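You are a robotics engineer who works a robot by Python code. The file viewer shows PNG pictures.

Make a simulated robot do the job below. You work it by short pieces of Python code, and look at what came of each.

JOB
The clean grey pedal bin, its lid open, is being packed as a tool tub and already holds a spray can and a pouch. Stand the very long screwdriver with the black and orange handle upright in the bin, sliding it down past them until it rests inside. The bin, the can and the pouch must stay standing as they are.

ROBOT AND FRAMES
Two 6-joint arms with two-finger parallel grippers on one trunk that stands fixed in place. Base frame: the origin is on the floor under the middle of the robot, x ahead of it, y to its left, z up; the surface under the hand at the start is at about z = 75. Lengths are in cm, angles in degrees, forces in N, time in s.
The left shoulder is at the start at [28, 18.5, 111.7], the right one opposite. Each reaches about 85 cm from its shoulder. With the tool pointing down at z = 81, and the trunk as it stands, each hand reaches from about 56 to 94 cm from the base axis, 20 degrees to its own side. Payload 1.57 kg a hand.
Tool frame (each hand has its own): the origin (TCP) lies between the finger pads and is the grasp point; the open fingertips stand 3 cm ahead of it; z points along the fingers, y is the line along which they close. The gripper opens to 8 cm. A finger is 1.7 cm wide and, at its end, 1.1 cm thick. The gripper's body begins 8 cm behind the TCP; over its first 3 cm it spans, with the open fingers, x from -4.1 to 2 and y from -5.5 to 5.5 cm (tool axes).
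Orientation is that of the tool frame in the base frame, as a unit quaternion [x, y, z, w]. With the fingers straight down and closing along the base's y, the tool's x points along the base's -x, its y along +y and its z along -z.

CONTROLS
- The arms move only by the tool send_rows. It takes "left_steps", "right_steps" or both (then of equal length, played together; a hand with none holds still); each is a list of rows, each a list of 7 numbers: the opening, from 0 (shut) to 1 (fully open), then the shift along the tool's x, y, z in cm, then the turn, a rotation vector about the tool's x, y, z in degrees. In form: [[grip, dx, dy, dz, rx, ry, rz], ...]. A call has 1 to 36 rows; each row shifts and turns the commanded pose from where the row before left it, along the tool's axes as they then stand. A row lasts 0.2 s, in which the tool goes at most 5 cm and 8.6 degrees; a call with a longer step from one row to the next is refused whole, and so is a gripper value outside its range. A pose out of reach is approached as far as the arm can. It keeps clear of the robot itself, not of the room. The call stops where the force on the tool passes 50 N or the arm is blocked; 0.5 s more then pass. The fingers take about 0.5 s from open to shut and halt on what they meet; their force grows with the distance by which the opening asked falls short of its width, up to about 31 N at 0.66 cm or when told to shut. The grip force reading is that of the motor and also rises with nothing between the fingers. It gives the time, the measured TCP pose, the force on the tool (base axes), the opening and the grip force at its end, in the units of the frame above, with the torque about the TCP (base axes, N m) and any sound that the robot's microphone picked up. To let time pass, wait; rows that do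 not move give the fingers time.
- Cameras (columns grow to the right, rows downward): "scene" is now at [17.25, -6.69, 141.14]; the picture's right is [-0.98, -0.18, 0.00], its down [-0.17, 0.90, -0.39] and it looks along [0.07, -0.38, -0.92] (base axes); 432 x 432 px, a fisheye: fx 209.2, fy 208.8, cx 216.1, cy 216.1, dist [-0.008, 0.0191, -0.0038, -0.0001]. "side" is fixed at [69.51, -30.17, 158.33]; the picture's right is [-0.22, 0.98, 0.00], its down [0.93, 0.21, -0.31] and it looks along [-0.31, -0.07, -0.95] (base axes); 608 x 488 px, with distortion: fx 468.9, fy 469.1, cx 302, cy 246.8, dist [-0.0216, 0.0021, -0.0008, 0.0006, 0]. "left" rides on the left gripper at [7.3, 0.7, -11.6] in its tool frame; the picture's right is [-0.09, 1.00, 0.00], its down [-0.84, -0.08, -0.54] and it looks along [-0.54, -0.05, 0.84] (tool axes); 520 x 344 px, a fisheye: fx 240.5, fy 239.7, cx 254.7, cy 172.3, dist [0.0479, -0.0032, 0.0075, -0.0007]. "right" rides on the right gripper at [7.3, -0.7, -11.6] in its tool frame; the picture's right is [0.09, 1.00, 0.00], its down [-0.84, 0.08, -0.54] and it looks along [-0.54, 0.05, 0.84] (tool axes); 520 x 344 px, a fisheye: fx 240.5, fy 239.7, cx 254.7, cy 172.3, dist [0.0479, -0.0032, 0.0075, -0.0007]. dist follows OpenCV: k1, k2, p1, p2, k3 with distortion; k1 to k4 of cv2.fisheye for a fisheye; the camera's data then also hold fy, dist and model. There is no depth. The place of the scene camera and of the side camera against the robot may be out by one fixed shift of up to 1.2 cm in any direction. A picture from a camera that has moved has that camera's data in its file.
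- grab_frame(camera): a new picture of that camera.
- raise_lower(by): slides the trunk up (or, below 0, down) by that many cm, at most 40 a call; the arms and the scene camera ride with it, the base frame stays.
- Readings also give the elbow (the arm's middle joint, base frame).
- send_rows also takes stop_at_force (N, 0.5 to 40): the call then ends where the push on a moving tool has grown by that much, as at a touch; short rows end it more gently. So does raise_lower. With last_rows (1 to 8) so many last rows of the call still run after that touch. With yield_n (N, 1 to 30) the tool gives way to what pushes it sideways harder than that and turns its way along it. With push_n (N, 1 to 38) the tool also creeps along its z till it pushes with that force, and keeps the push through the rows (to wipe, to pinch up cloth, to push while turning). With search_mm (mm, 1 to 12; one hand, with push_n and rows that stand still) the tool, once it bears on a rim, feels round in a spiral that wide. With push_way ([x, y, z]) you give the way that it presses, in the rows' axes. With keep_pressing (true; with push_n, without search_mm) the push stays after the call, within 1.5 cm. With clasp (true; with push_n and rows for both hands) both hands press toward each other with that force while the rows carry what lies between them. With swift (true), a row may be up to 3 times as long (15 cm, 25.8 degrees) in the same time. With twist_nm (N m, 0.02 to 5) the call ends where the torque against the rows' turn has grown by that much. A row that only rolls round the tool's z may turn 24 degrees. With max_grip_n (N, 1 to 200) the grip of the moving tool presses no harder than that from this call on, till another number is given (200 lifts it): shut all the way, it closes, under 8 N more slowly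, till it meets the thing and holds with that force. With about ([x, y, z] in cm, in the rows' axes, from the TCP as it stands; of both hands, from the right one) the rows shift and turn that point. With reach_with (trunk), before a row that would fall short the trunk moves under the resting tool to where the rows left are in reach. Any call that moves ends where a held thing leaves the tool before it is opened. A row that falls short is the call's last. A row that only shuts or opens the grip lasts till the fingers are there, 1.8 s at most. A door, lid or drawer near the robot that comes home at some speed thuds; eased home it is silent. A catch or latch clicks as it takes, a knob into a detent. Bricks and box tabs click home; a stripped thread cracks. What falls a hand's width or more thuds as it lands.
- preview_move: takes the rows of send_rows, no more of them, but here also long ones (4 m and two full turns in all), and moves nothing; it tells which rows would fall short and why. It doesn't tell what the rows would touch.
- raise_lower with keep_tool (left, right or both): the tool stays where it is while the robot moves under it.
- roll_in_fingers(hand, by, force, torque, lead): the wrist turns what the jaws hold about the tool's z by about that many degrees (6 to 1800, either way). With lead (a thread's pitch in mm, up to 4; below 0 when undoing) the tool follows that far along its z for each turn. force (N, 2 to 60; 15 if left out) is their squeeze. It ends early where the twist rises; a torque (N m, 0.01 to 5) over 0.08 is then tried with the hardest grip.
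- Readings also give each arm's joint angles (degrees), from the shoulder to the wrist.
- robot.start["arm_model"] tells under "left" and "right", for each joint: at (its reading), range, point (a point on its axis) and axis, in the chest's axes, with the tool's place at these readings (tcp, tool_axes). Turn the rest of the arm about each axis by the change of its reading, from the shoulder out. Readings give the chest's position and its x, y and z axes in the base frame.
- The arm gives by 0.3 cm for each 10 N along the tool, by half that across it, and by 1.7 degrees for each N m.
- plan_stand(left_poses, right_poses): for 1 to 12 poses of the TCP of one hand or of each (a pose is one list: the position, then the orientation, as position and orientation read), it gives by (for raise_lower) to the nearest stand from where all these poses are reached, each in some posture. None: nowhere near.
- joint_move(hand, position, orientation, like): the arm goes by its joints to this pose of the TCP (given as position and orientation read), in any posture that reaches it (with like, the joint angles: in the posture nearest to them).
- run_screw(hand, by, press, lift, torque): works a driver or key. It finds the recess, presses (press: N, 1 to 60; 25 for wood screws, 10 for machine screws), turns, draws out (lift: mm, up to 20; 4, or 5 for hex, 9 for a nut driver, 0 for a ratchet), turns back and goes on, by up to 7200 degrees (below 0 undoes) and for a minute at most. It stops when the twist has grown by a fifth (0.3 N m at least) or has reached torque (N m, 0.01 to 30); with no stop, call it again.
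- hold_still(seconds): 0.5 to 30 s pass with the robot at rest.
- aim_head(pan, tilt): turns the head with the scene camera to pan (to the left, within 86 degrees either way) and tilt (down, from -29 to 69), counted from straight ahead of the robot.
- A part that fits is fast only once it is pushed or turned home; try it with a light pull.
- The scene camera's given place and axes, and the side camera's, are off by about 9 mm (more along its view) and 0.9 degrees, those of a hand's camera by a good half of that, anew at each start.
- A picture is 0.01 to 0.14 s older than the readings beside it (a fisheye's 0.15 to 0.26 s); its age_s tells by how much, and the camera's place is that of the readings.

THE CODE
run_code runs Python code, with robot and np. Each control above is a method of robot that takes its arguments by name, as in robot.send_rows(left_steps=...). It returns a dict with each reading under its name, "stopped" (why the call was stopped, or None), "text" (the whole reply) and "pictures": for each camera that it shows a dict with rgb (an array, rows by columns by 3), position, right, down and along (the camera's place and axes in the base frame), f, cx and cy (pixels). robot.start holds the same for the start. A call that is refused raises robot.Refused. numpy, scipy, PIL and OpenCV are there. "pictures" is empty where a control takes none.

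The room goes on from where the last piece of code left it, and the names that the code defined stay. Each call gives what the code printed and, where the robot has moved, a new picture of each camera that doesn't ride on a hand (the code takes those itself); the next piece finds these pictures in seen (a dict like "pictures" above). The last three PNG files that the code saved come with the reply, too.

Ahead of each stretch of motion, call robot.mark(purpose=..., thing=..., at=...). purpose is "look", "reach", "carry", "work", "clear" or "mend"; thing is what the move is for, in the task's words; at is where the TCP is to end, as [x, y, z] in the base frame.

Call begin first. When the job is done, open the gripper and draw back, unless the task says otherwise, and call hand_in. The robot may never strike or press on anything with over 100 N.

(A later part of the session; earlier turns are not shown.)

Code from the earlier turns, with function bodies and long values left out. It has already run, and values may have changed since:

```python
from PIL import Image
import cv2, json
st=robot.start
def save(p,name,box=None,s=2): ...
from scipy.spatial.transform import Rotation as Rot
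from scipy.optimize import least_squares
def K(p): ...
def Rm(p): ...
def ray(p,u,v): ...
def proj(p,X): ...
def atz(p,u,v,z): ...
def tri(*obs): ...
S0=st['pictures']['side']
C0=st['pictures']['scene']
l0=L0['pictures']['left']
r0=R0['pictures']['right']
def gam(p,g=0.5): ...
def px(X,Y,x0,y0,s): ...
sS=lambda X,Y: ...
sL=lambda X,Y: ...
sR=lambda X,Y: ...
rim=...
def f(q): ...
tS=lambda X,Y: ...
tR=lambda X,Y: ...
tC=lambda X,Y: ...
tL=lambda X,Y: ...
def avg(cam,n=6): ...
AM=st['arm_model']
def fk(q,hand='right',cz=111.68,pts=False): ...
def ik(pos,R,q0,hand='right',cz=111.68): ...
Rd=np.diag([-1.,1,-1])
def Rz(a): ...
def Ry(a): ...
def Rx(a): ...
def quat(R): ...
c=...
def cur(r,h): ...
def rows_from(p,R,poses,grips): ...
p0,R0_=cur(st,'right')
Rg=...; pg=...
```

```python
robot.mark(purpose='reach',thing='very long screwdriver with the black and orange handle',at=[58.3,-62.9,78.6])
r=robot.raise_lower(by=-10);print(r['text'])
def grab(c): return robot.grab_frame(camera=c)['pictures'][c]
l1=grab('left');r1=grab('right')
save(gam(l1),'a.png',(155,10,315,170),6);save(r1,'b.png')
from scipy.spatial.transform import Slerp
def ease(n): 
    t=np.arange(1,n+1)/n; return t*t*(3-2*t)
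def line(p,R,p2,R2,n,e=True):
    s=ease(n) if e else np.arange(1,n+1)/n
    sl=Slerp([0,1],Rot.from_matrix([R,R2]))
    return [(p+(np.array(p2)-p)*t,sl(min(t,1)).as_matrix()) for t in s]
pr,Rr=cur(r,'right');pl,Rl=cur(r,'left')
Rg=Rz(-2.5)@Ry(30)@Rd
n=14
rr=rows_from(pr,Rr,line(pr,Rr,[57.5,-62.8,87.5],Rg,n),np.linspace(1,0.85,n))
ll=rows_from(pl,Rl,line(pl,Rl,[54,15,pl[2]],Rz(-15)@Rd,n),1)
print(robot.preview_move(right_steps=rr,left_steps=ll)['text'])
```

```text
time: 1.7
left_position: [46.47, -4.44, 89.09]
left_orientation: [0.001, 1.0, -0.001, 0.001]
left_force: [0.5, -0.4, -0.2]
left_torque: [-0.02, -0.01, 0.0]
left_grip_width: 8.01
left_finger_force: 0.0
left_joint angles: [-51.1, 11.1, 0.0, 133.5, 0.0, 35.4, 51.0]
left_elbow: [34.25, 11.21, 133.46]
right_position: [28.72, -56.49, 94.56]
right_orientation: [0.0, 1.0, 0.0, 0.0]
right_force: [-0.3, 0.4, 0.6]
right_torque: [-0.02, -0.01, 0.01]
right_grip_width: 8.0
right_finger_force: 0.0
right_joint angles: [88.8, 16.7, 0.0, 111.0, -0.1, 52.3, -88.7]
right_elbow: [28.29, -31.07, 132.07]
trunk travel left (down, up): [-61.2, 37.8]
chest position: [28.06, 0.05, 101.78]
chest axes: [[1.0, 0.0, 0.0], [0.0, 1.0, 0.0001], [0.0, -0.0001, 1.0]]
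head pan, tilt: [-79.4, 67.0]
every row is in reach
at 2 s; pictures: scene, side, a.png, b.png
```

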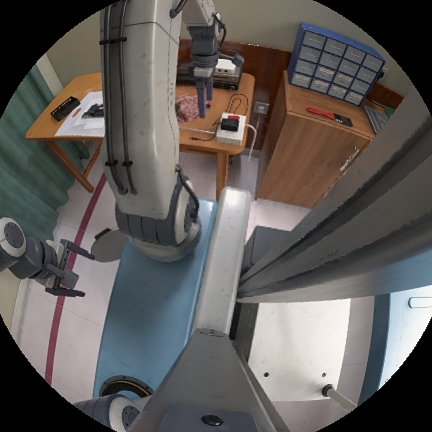

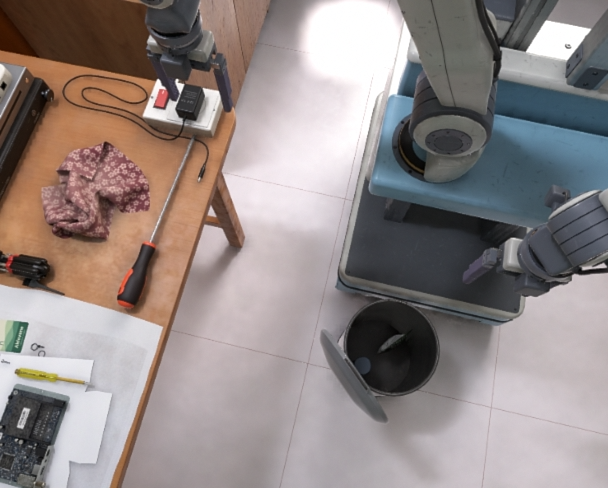

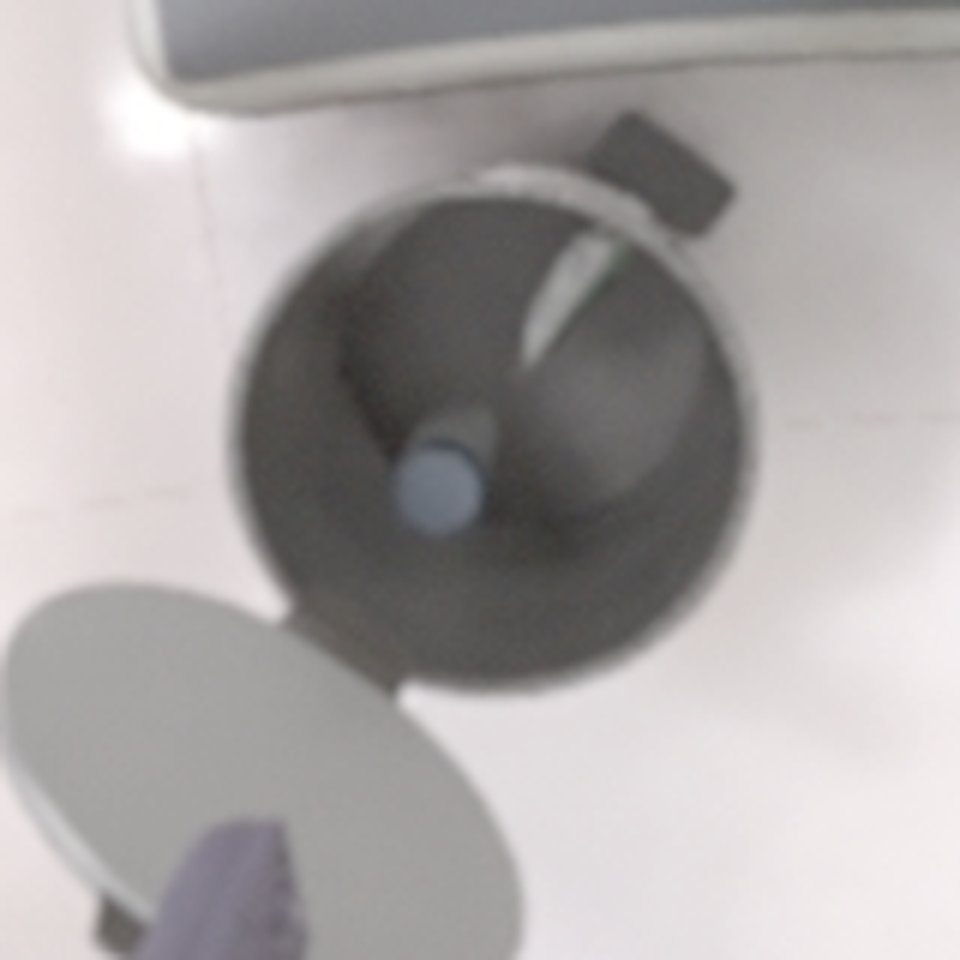

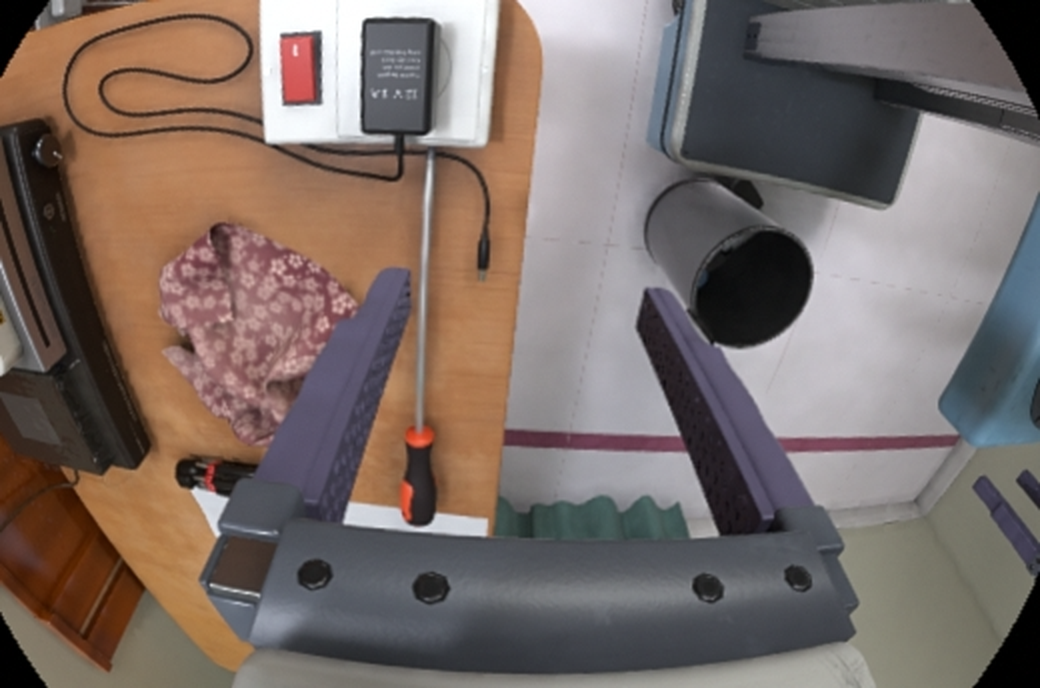

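```python
S1=seen['side'];C1=seen['scene'];rd1=r
r=robot.send_rows(right_steps=rr,left_steps=ll);print(r['text']);rd2=r
l2=grab('left');r2=grab('right')
save(l2,'a.png');save(r2,'b.png')
```

```text
time: 5.1
left_position: [53.97, 15.01, 88.94]
left_orientation: [0.13, 0.991, 0.0, -0.002]
left_force: [0.0, 0.4, 0.3]
left_torque: [0.0, 0.01, -0.02]
left_grip_width: 8.01
left_finger_force: 0.0
left_joint angles: [-7.4, 6.9, 0.0, 139.9, 0.1, 33.4, -7.6]
left_elbow: [35.26, 17.5, 133.95]
right_position: [57.66, -62.67, 87.27]
right_orientation: [0.021, 0.966, 0.006, -0.259]
right_force: [-0.8, 0.0, 0.9]
right_torque: [0.0, -0.02, 0.01]
right_grip_width: 6.81
right_finger_force: 0.0
right_joint angles: [47.6, 66.7, 0.0, 39.5, -20.8, 95.6, -43.1]
right_elbow: [49.24, -41.52, 111.54]
left joints allow a turn about the tool's z of: [160.0, -180.0]
right joints allow a turn about the tool's z of: [210.0, -130.0]
trunk travel left (down, up): [-61.2, 37.8]
chest position: [28.07, 0.05, 101.77]
chest axes: [[1.0, 0.0, -0.0001], [0.0, 1.0, 0.0001], [0.0001, -0.0001, 1.0]]
head pan, tilt: [-79.4, 67.0]
at 5 s; pictures: scene, side, a.png, b.png
```

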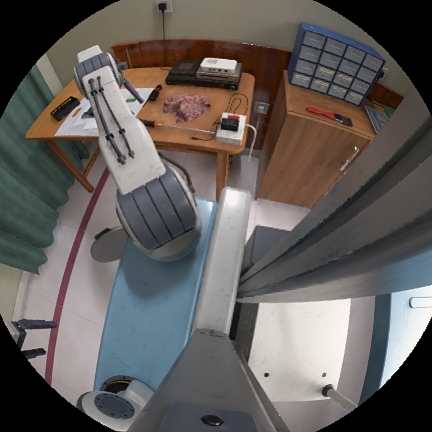

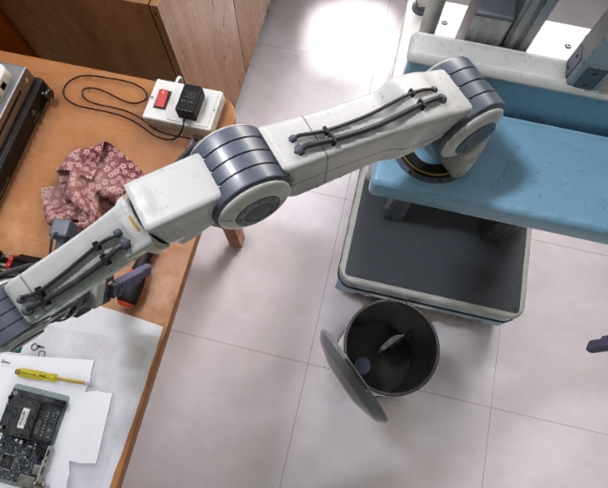

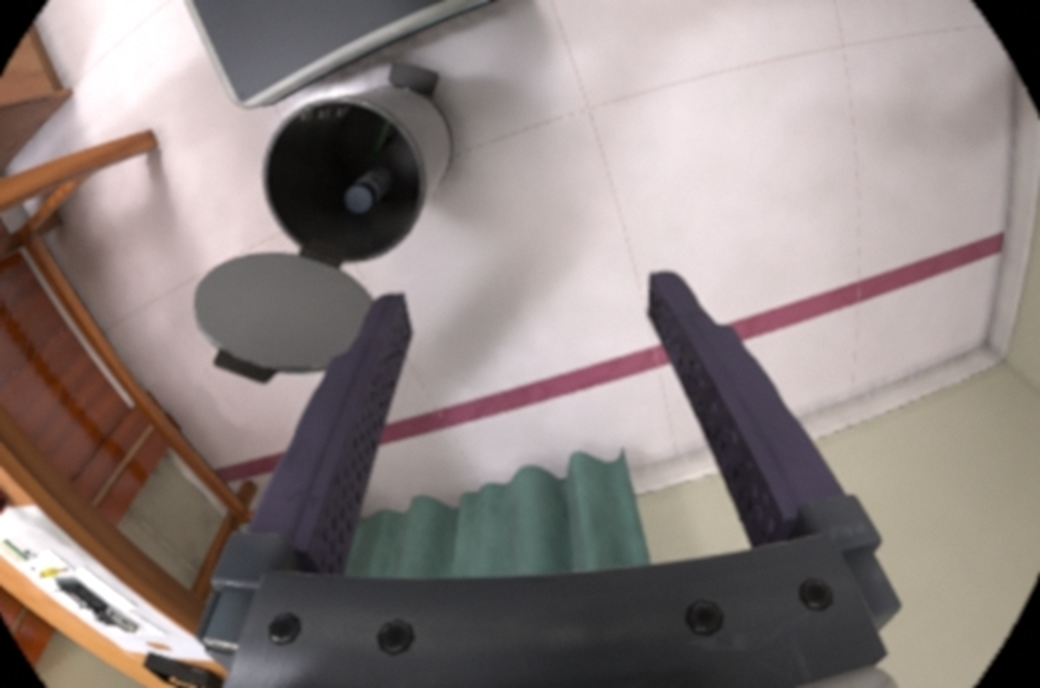

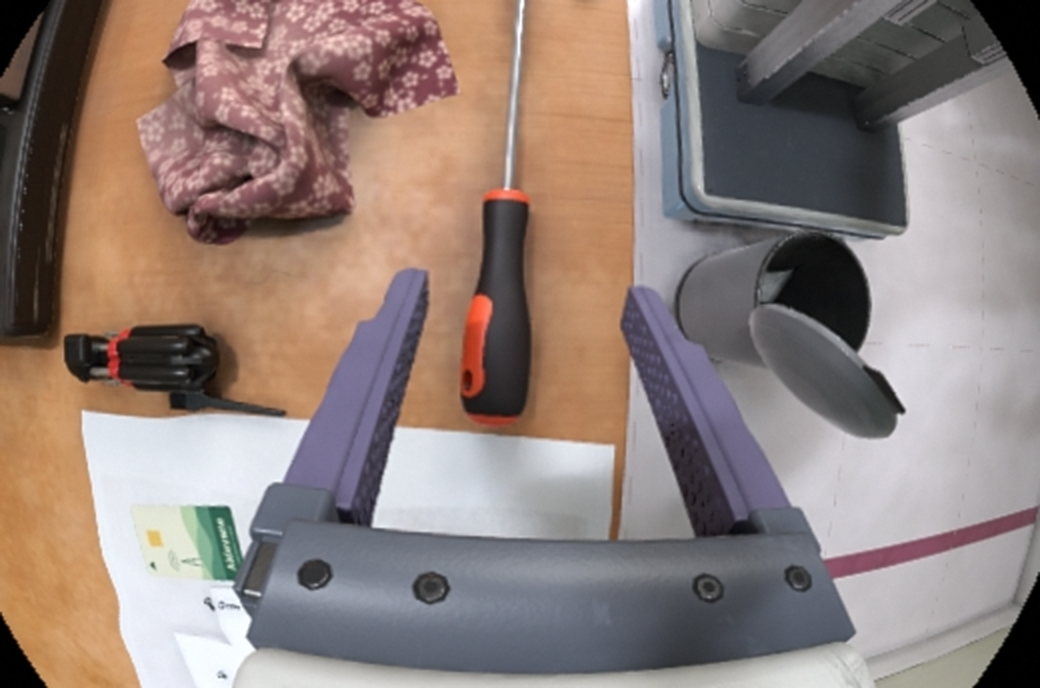

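```python
S2=seen['side'];C2=seen['scene']
h=lambda p,X,Y:(p,*px(X,Y,0,0,2))
print('collar',tri(tR(283,692),h(r1,420,431),h(r2,507,192)))
print('end',tri(tR(272,912),h(r1,418,521),h(r2,492,420)))
print('paper',tri(tR(425,912),h(r1,488,519),h(r2,614,446)))
print('plug',tri(tR(416,365),h(r1,482,279)))
# rectify on the table plane and match
def rect(p,z,x0=15,x1=85,y0=-95,y1=-50,res=0.08):
    xs=np.arange(x0,x1,res);ys=np.arange(y0,y1,res);Y,X=np.meshgrid(ys,xs)
    uv=proj(p,np.stack([X.ravel(),Y.ravel(),np.full(X.size,z)],1)).reshape(*X.shape,2).astype(np.float32)
    return cv2.remap(np.asarray(p['rgb']).astype(np.uint8),uv[...,0],uv[...,1],cv2.INTER_CUBIC),uv
ims=[rect(p,75)[0] for p in (r0,r2,S0)]
Image.fromarray(np.hstack(ims)).save('a.png')
save(r2,'b.png',(170,80,350,240),6)
pr,Rr=cur(rd2,'right')
for s in(-1,1):
    for x in(-.85,0,.85): print(s,x,(proj(r2,pr+Rr@[x,s*3.4,3])[0]+.5-[170,80])*6)
```

```text
collar (array([ 50.37, -62.56,  76.24]), [0.11, 0.12, 0.2])
end (array([ 62.09, -62.96,  77.34]), [0.16, 0.14, 0.15])
paper (array([ 64.03, -55.87,  74.79]), [0.12, 0.1, 0.21])
plug (array([ 37.15, -58.03,  72.92]), [0.01, 0.01])
-1 -0.85 [223.62 444.75]
-1 0 [223.16 379.02]
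-1 0.85 [223.04 310.11]
1 -0.85 [803.56 492.18]
1 0 [817.79 428.98]
1 0.85 [832.35 362.75]
at 5 s; pictures: a.png, b.png
```

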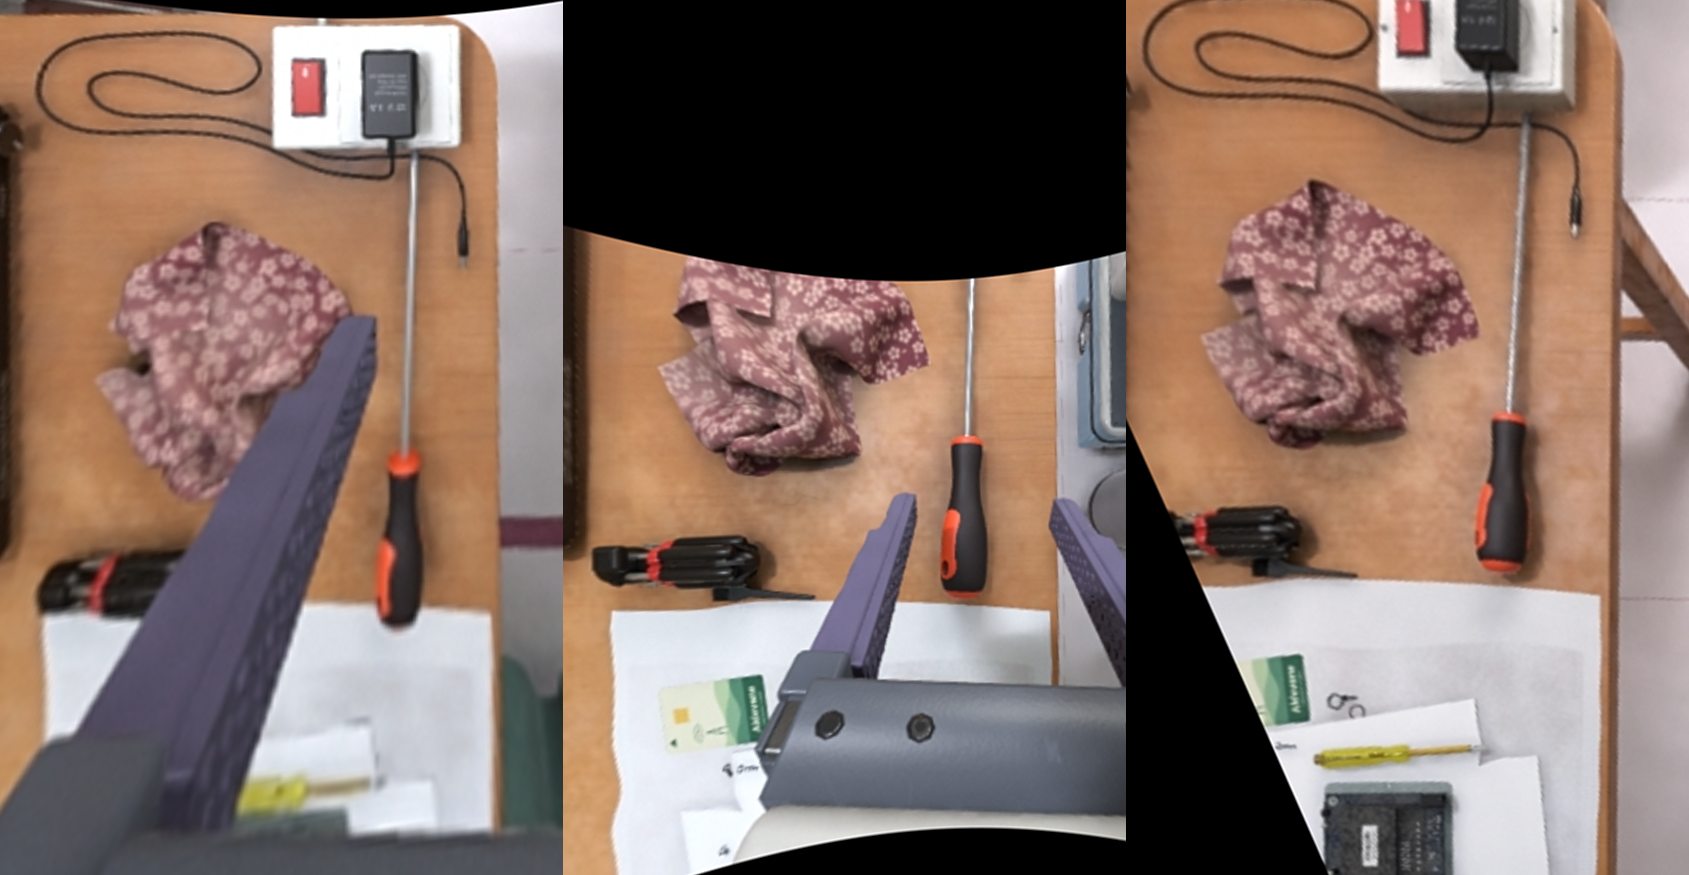

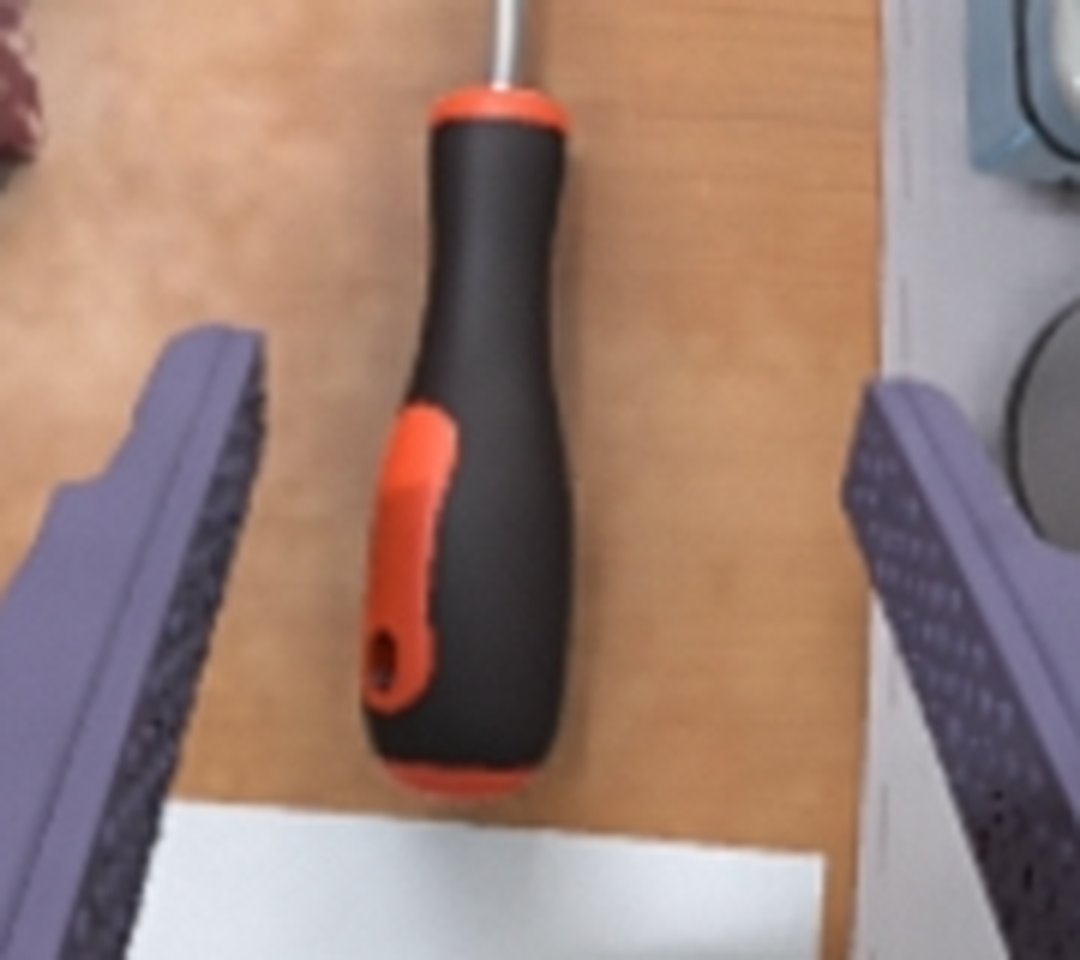

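```python
save(gam(l2),'a.png',(90,20,250,200),5.5)
save(gam(r2),'b.png',(330,100,470,230),7)
save(l1,'c.png',(170,110,380,200),5)
pl,Rl=cur(rd1,'left')
for s in(-1,1):
    for x in(-.7,.7): print(s,x,(proj(l1,pl+Rl@[x,s*4,3])[0]+.5-[170,110])*5)
```

```text
-1 -0.7 [144.51 248.32]
-1 0.7 [123.86 159.89]
1 -0.7 [712.19 202.73]
1 0.7 [714.61 110.4 ]
at 5 s; pictures: a.png, b.png, c.png
```

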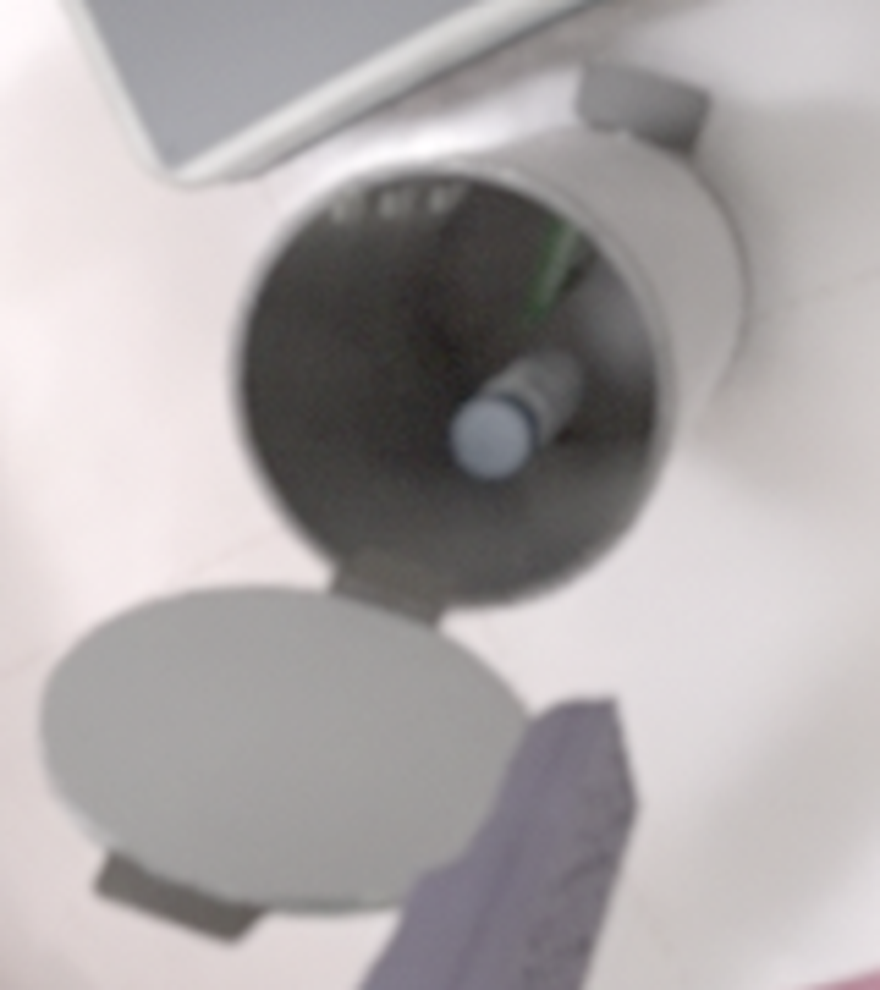

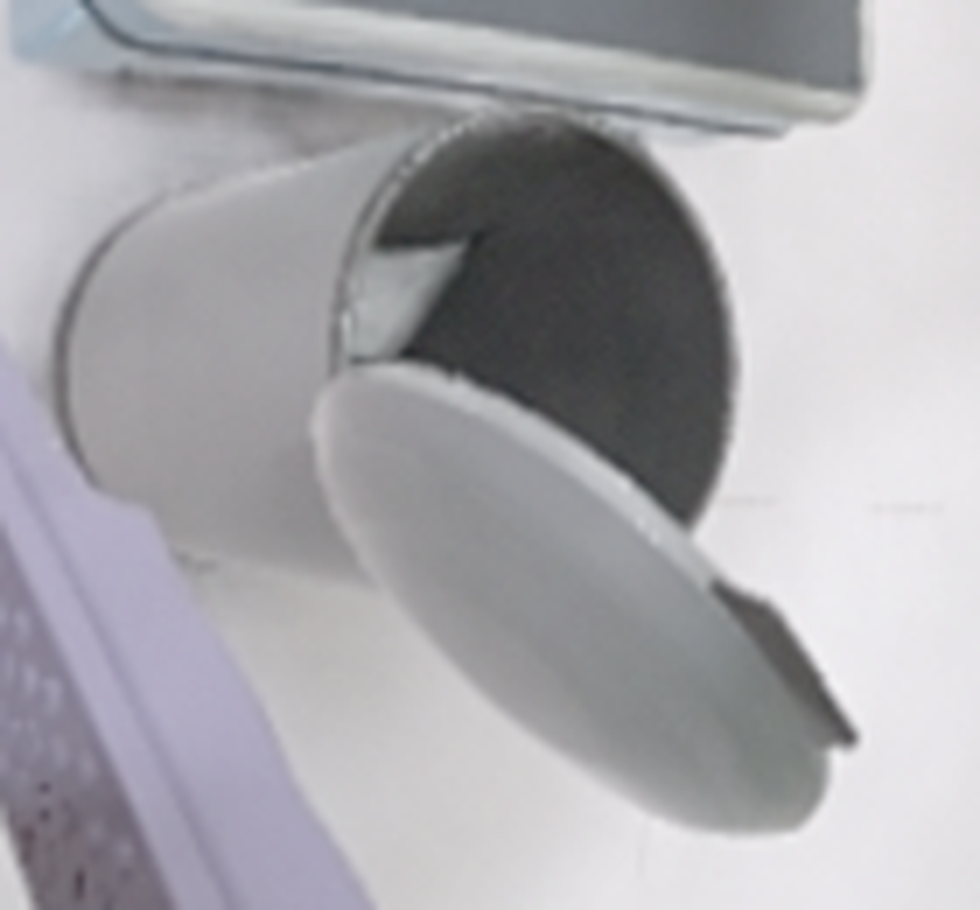

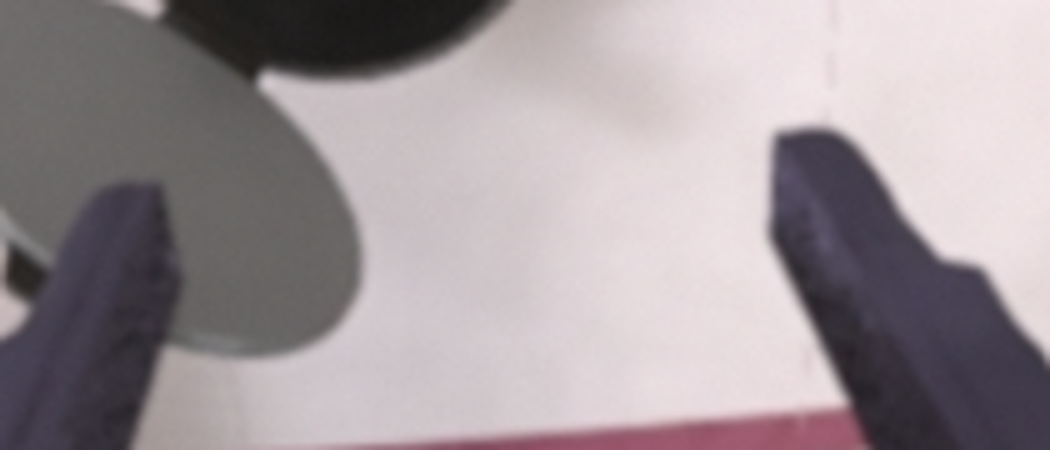

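```python
save(S1,'a.png',(135,30,255,130),8)
save(S0,'b.png',(115,0,245,90),8)
save(S1,'c.png',(440,220,560,310),8)
for P,rd,hd,o in((S1,rd1,'right',(135,30)),(S0,st,'right',(115,0)),(S1,rd1,'left',(440,220))):
  pl,Rl=cur(rd,hd)
  for s in(-1,1):
    print(hd,s,[(proj(P,pl+Rl@[x,s*y,3])[0]+.5-o)*8 for x,y in((-.7,4),(.7,4),(-.7,5.1),(0,4.55))])
```

```text
right -1 [array([340.89, 655.91]), array([361.17, 599.89]), array([290.54, 646.14]), array([325.93, 622.96])]
right 1 [array([710.85, 727.84]), array([729.22, 670.96]), array([762.23, 737.86]), array([745.67, 704.3 ])]
right -1 [array([360.5 , 574.89]), array([384.52, 513.24]), array([303.39, 564.23]), array([344.06, 538.67])]
right 1 [array([780.8 , 653.59]), array([802.35, 590.85]), array([839.26, 664.58]), array([820.74, 627.57])]
left -1 [array([221.01, 547.26]), array([229.02, 480.16]), array([165.7, 535.3]), array([197.44, 507.66])]
left 1 [array([625.5 , 634.64]), array([631.23, 566.67]), array([681.4 , 646.71]), array([656.24, 606.56])]
at 5 s; pictures: a.png, b.png, c.png
```

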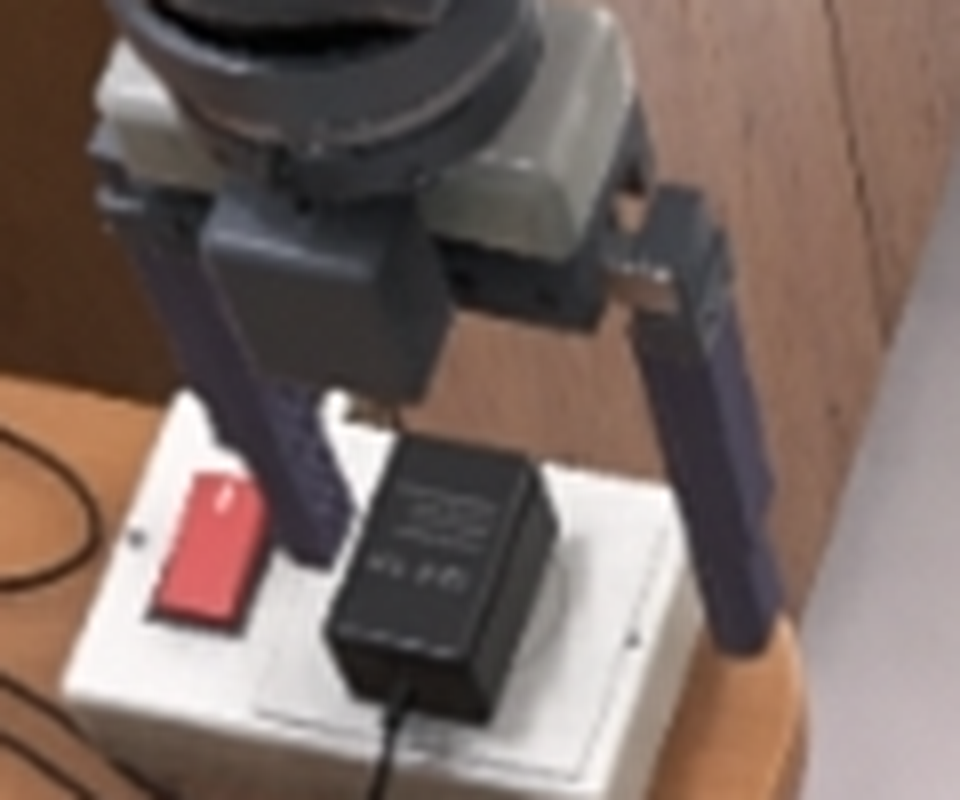

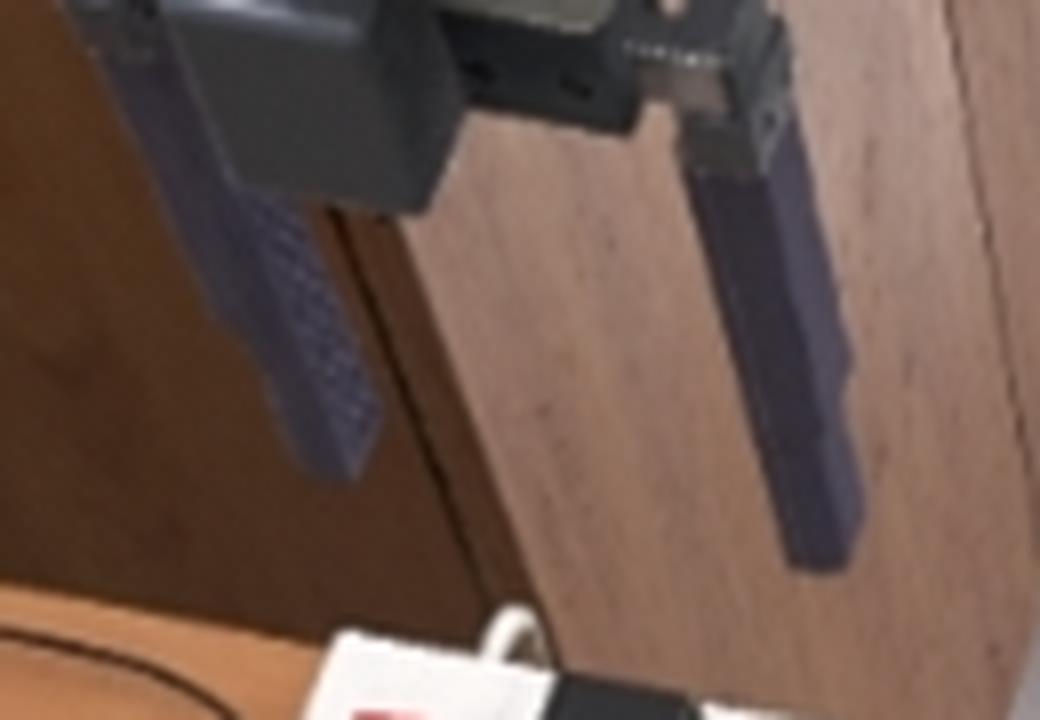

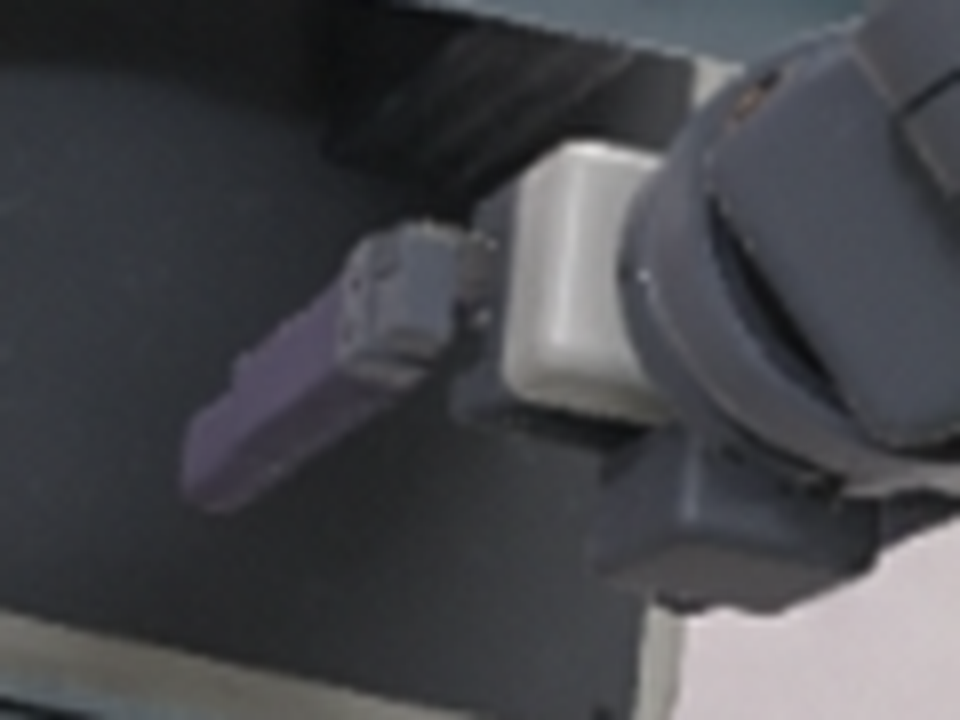

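```python
for p in(r0,r1,r2):p['id']=0
for p in(l0,l1,l2):p['id']=1
for p in(S0,S1,S2):p['id']=2
def corr(p,D):
    d=D[p['id']];R=Rm(p);R2=R@Rot.from_rotvec(np.radians(d[3:])).as_matrix()
    q=dict(p);q['position']=p['position']+R@d[:3];q['right'],q['down'],q['along']=R2.T;return q
mk=lambda p,x0,y0,s:(lambda X,Y:(p,*px(X,Y,x0,y0,s)))
sL1=mk(l1,155,10,6);sL2=mk(l2,90,20,5.5);sR2=mk(r2,330,100,7);fR=mk(r2,170,80,6);fL=mk(l1,170,110,5)
def tp(rd,hd,v): p,R=cur(rd,hd);return p+R@np.array(v)
w=.75
known=[(fR(262,335),tp(rd2,'right',[w,-3.4,3])),(fR(266,440),tp(rd2,'right',[-w,-3.4,3])),(fR(868,385),tp(rd2,'right',[w,3.4,3])),(fR(840,495),tp(rd2,'right',[-w,3.4,3])),
(fL(162,183),tp(rd1,'left',[w,-4,3])),(fL(184,280),tp(rd1,'left',[-w,-4,3])),(fL(774,134),tp(rd1,'left',[w,4,3])),(fL(770,236),tp(rd1,'left',[-w,4,3])),
(mk(S1,135,30,8)(332,570),tp(rd1,'right',[-w,-4,3])),(mk(S1,135,30,8)(716,652),tp(rd1,'right',[-w,4,3])),
(mk(S0,115,0,8)(356,483),tp(st,'right',[-w,-4,3])),(mk(S0,115,0,8)(790,568),tp(st,'right',[-w,4,3])),
(mk(S1,440,220,8)(228,515),tp(rd1,'left',[-w,-4,3]))]
pts={'paper':[tR(425,912),h(r1,488,519),fR(826,856),h(S0,326,654)],
'paper2':[h(r2,82,410)],
'can':[sS(317,515),sL(455,425),sL1(438,492),sL2(492,438)],
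'plug':[tS(543,338),tR(416,365),h(r1,482,279)],
'cloth':[tS(297,478),h(r2,459,94)],
'pedal1':[sL(630,80),sL1(632,108),sL2(585,62)],
'pedal2':[sL(727,157),sL1(740,190),sL2(713,97)],
'hinge2':[sL(425,592),sL1(402,685),sL2(443,615),sR(402,690)],
'tab':[sL2(235,945),sR2(858,742)],
'tab1':[sL2(93,887),sL(168,778),sL1(92,940),sR2(765,598)],
'tile':[h(S0,982,815),h(l2,586,108),h(l0,661,150)],
'pouch_out':[sS(615,298),sR2(487,228)],
'pouch_in':[sS(440,437),sL2(535,318),sR(478,398)],
}
del pts['paper2']
names=list(pts)
rim2=rim+[sL1(*a) for a in [(510,160),(762,430),(500,698),(222,430),(310,235),(690,615)]]+[sL2(*a) for a in [(430,158),(225,370),(680,400),(490,608),(280,515),(620,545),(290,215)]]+[sR2(*a) for a in [(530,103),(740,370),(330,330),(680,200),(715,490),(385,175)]]
bot=[sR(*a) for a in [(190,340),(250,215),(370,173)]]+[sR2(*a) for a in [(55,370),(100,245),(80,470)]]+[sL2(*a) for a in[(750,300),(725,205),(735,370)]]
def circ_res(p,u,v,c,z,rad):
    X=atz(p,u,v,z);return (np.linalg.norm(X[:2]-c)-rad)/np.linalg.norm(X-p['position'])*p['f']
def F(x):
    D=x[:18].reshape(3,6);B=x[18:24];X=x[24:].reshape(-1,3);res=[]
    res+=list((D[:2]/0.35).ravel())+list(D[2,:3]/0.9)+list(D[2,3:]/0.6)
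    for (p,u,v),Y in known: res+=list((proj(corr(p,D),Y)[0]-[u,v])/1.2)
    for n,Y in zip(names,X):
        for p,u,v in pts[n]: res+=list((proj(corr(p,D),Y)[0]-[u,v])/(3 if 'pouch' in n else 0.7))
    res.append(X[names.index('tile')][2]/0.1)
    res.append((X[names.index('plug')][2]-0.3-X[0][2])/0.2)
    for p,u,v in rim2: res.append(circ_res(corr(p,D),u,v,B[:2],B[2],B[3])/0.6)
    for p,u,v in bot: res.append(circ_res(corr(p,D),u,v,B[:2],0,B[4])/0.7)
    return np.array(res)
x0=np.r_[np.zeros(18),51.9,-10.5,35,12.4,12.4,0,np.concatenate([tri(*pts[n])[0] for n in names])]
ba=least_squares(F,x0,loss='soft_l1');D=ba.x[:18].reshape(3,6);print(D,ba.x[18:24]);print(np.sqrt(np.mean(ba.fun**2)),ba.fun)
for n,Y in zip(names,ba.x[24:].reshape(-1,3)):print(n,Y)
cc=lambda o:(corr(o[0],D),o[1],o[2])
T=lambda *o:tri(*[cc(a) for a in o])
print('collar',T(tR(283,692),h(r1,420,431),fR(503,92),tS(303,637)))
print('end',T(tR(272,912),h(r1,418,521),fR(458,797),tS(172,957)))
print('tip',T(tS(522,100),h(r1,432,148)),[atz(*cc(tS(522,100)),z) for z in (75.5,76,76.5,77)])
for a,b in (((432,130),(568,135)),((430,270),(552,278)),((405,400),(557,410)),((378,490),(572,500)),((366,580),(574,592)),((361,680),(566,690)),((378,755),(548,765))):
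    A=atz(*cc(fR(*a)),76.7);B=atz(*cc(fR(*b)),76.7);print((A+B)/2,np.linalg.norm(A-B))
print(atz(*cc(h(r2,522,2)),76.7))
```

```text
[[-0.44  0.01 -0.35  0.38 -0.11  0.43]
 [-0.65 -0.33  0.41  0.36 -0.08  0.42]
 [ 0.77  0.41  0.97 -0.58 -0.58 -0.66]] [ 52.   -10.52  33.59  12.5   12.56  -6.49]
0.7499209188862228 [-1.27  0.04 -0.99  1.09 -0.33  1.24 -1.87 -0.94  1.16  1.02 -0.22  1.21
  0.85  0.46  1.08 -0.96 -0.97 -1.1   0.98 -0.27  0.35  1.33 -0.72 -0.58
 -0.32 -0.35  0.29  0.47  0.3   0.42 -0.49 -0.24 -0.58 -0.55  0.93  0.48
 -0.21 -0.15 -0.14 -0.09 -1.13 -0.29  0.92 -0.38 -0.05  0.24 -0.01  0.32
 -0.17 -0.04  0.33 -0.13 -0.04  0.01  0.08  0.05  0.07 -0.23 -0.06  0.18
  0.41  0.28 -0.28 -0.74 -0.09  0.39  0.09  0.41 -0.1  -0.23 -0.13  0.57
 -0.07  0.24 -0.06 -1.04  0.1  -0.06 -0.15  0.28 -0.01 -0.23  0.21 -0.21
  0.03  0.2  -0.1   0.4   0.04 -0.54 -0.25 -0.47  0.12  0.55 -0.6   0.63
  0.53 -0.79 -0.1  -0.64  0.05  1.44 -0.19  0.07 -0.1   0.53  0.6  -0.78
  0.06 -0.22 -0.05  0.32  0.5  -0.46  0.15  0.03 -1.54  0.57  0.01  0.29
 -0.12 -0.64 -0.42 -0.3  -3.12  0.71  0.1   1.23 -0.94  0.43 -0.12 -0.23
  0.08 -0.53 -0.16  0.58 -0.11  0.07  3.   -1.72  3.17 -0.49  0.76  0.45
  0.97 -0.07 -2.01  0.38  0.63 -0.7  -1.06 -0.06 -0.62  0.55  1.11  0.52
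 -1.01 -0.21  0.9  -0.03  0.41  0.09 -0.37  0.48 -1.51 -0.05 -0.42  1.27]
paper [ 63.88 -56.48  74.73]
can [ 57.28 -15.3   18.21]
plug [ 35.93 -58.52  75.09]
cloth [ 43.51 -66.17  74.55]
pedal1 [36.84 -2.03  6.51]
pedal2 [42.61  4.4   2.68]
hinge2 [ 63.05 -16.27  34.52]
tab [ 65.09 -18.26  61.24]
tab1 [ 60.68 -23.12  61.11]
tile [59.02 28.79  0.  ]
pouch_out [43.46 -3.02 18.  ]
pouch_in [51.56 -9.6  16.36]
collar (array([ 49.97, -63.11,  76.32]), [0.04, 0.05, 0.07, 0.06])
end (array([ 62.29, -63.62,  76.85]), [0.09, 0.07, 0.06, 0.1])
tip (array([ 26.57, -62.19,  75.99]), [0.0, 0.0]) [array([ 26.31, -62.38,  75.5 ]), array([ 26.58, -62.18,  76.  ]), array([ 26.84, -61.98,  76.5 ]), array([ 27.1 , -61.78,  77.  ])]
[ 50.85 -63.2   76.7 ] 2.3454644062575283
[ 53.35 -63.28  76.7 ] 2.0862225465882296
[ 55.61 -63.38  76.7 ] 2.5897226282612156
[ 57.15 -63.44  76.7 ] 3.3044455166320623
[ 58.7  -63.48  76.7 ] 3.5532955835037927
[ 60.41 -63.54  76.7 ] 3.5184200870515294
[ 61.72 -63.52  76.7 ] 2.9353646507891162
[ 38.19 -62.72  76.7 ]
at 5 s; pictures: none, as the robot has not moved
```

```python
pr,Rr=cur(rd2,'right')
Rg=Rz(-2.3)@Rx(-3)@Ry(30)@Rd
pg=np.array([58.4,-63.47,76.65])-2.0*Rg[:,2];print(pg,ik(pg,Rg,rd2['right_joint angles'],cz=101.77))
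n=8;s=np.arange(1,n+1)/n
poses=[]
for t in s:
    u=min(1,t*1.6);u=u*(2-u)
    p=pr+(pg-pr)*[u,u,t];poses.append((p,Slerp([0,1],Rot.from_matrix([Rr,Rg]))(u).as_matrix()))
rr=rows_from(pr,Rr,poses,0.85)
pv=robot.preview_move(right_steps=rr)['text'];print(pv)
if pv.startswith('every'):
    robot.mark(purpose='reach',thing='very long screwdriver with the black and orange handle',at=pg.round(1).tolist())
    r=robot.send_rows(right_steps=rr,stop_at_force=5);print(r['text']);rd3=r
    r3=grab('right');r3['id']=0;save(r3,'a.png')
```

```text
[ 59.4  -63.42  78.38] (array([ 46.13,  78.98,   0.  ,  31.27, -22.27,  90.56, -39.12]), np.float64(1.788399271952553e-06))
every row is in reach
time: 9.2
left_position: [53.98, 15.01, 88.94]
left_orientation: [0.13, 0.991, 0.0, -0.001]
left_force: [-0.5, 0.0, 0.3]
left_torque: [0.02, -0.02, -0.01]
left_grip_width: 8.01
left_finger_force: 0.0
left_joint angles: [-7.4, 6.9, 0.0, 139.9, 0.1, 33.4, -7.5]
left_elbow: [35.26, 17.5, 133.95]
right_position: [59.25, -63.61, 78.64]
right_orientation: [0.027, 0.965, -0.02, -0.262]
right_force: [-0.8, -0.3, -0.1]
right_torque: [0.0, 0.01, -0.05]
right_grip_width: 6.81
right_finger_force: 0.1
right_joint angles: [46.3, 79.1, 0.0, 30.4, -22.5, 91.5, -39.4]
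right_elbow: [50.51, -42.58, 104.56]
right joints allow a turn about the tool's z of: [210.0, -130.0]
trunk travel left (down, up): [-61.2, 37.8]
chest position: [28.07, 0.05, 101.77]
chest axes: [[1.0, 0.0, -0.0001], [0.0, 1.0, 0.0001], [0.0001, -0.0001, 1.0]]
head pan, tilt: [-79.4, 67.0]
at 9 s; pictures: scene, side, a.png
```

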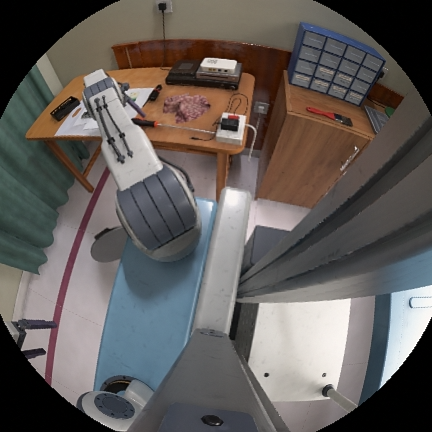

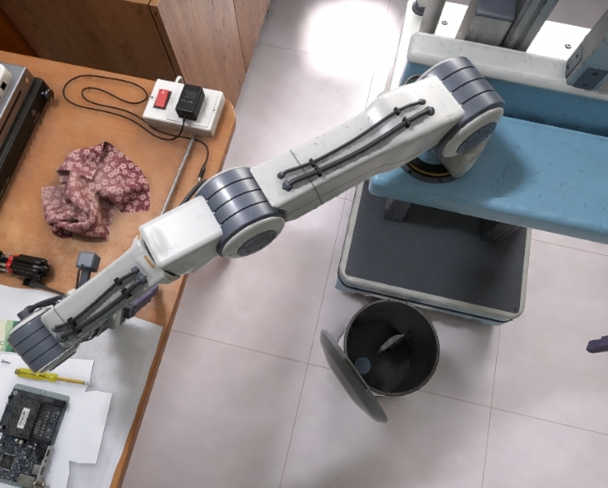

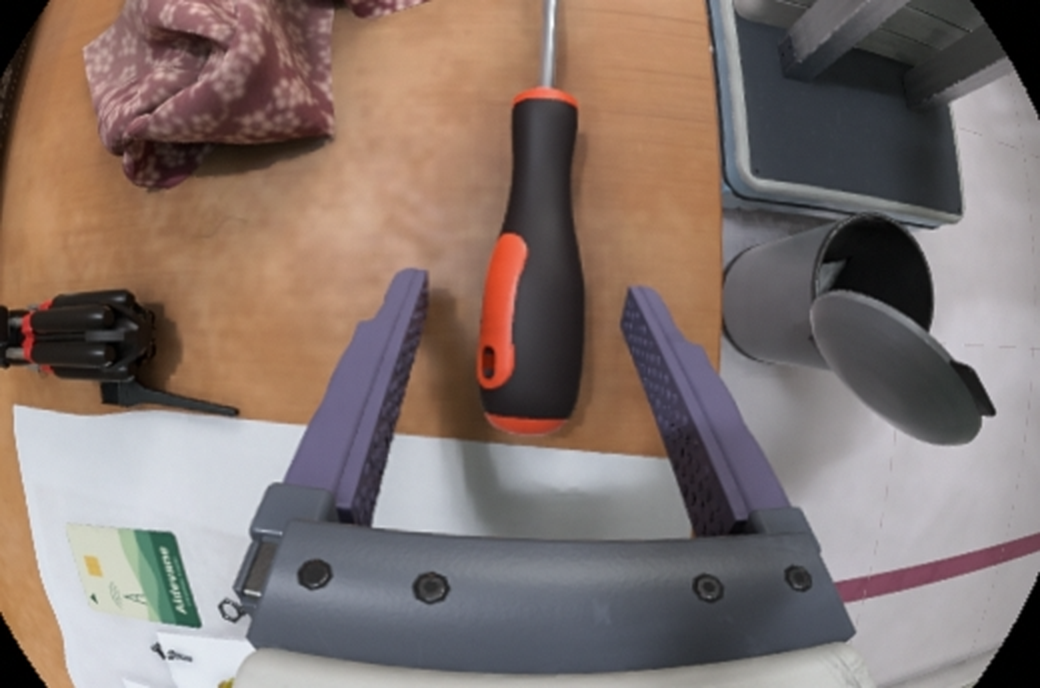

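```python
pr,Rr=cur(rd3,'right')
d=Rr.T@np.array([0.12,0.2,-0.25])
r=robot.send_rows(right_steps=[[0.6,*d,0,0,0],[0.48,0,0,0,0,0,0],[0,0,0,0,0,0,0]]);print(r['text']);rd4=r
r4=grab('right');r4['id']=0;save(r4,'a.png')
```

```text
time: 10.4
left_position: [53.98, 15.01, 88.94]
left_orientation: [0.13, 0.991, 0.0, -0.001]
left_force: [0.9, 0.2, 0.6]
left_mean force: [-0.55, -0.31, 0.02]
left_torque: [-0.01, 0.01, 0.03]
left_grip_width: 8.01
left_finger_force: 0.1
left_joint angles: [-7.4, 6.9, 0.0, 139.9, 0.1, 33.4, -7.5]
left_elbow: [35.26, 17.5, 133.95]
right_position: [59.34, -63.45, 78.49]
right_orientation: [0.027, 0.965, -0.02, -0.262]
right_force: [-0.2, 0.8, 0.4]
right_mean force: [0.03, 0.31, -0.11]
right_torque: [0.0, 0.02, -0.03]
right_grip_width: 3.36
right_finger_force: 31.2
right_joint angles: [46.1, 79.0, 0.0, 31.2, -22.4, 90.8, -38.9]
right_elbow: [50.56, -42.17, 104.33]
right joints allow a turn about the tool's z of: [210.0, -130.0]
trunk travel left (down, up): [-61.2, 37.8]
chest position: [28.07, 0.05, 101.77]
chest axes: [[1.0, 0.0, -0.0001], [0.0, 1.0, 0.0], [0.0001, 0.0, 1.0]]
head pan, tilt: [-79.4, 67.0]
at 10 s; pictures: scene, side, a.png
```

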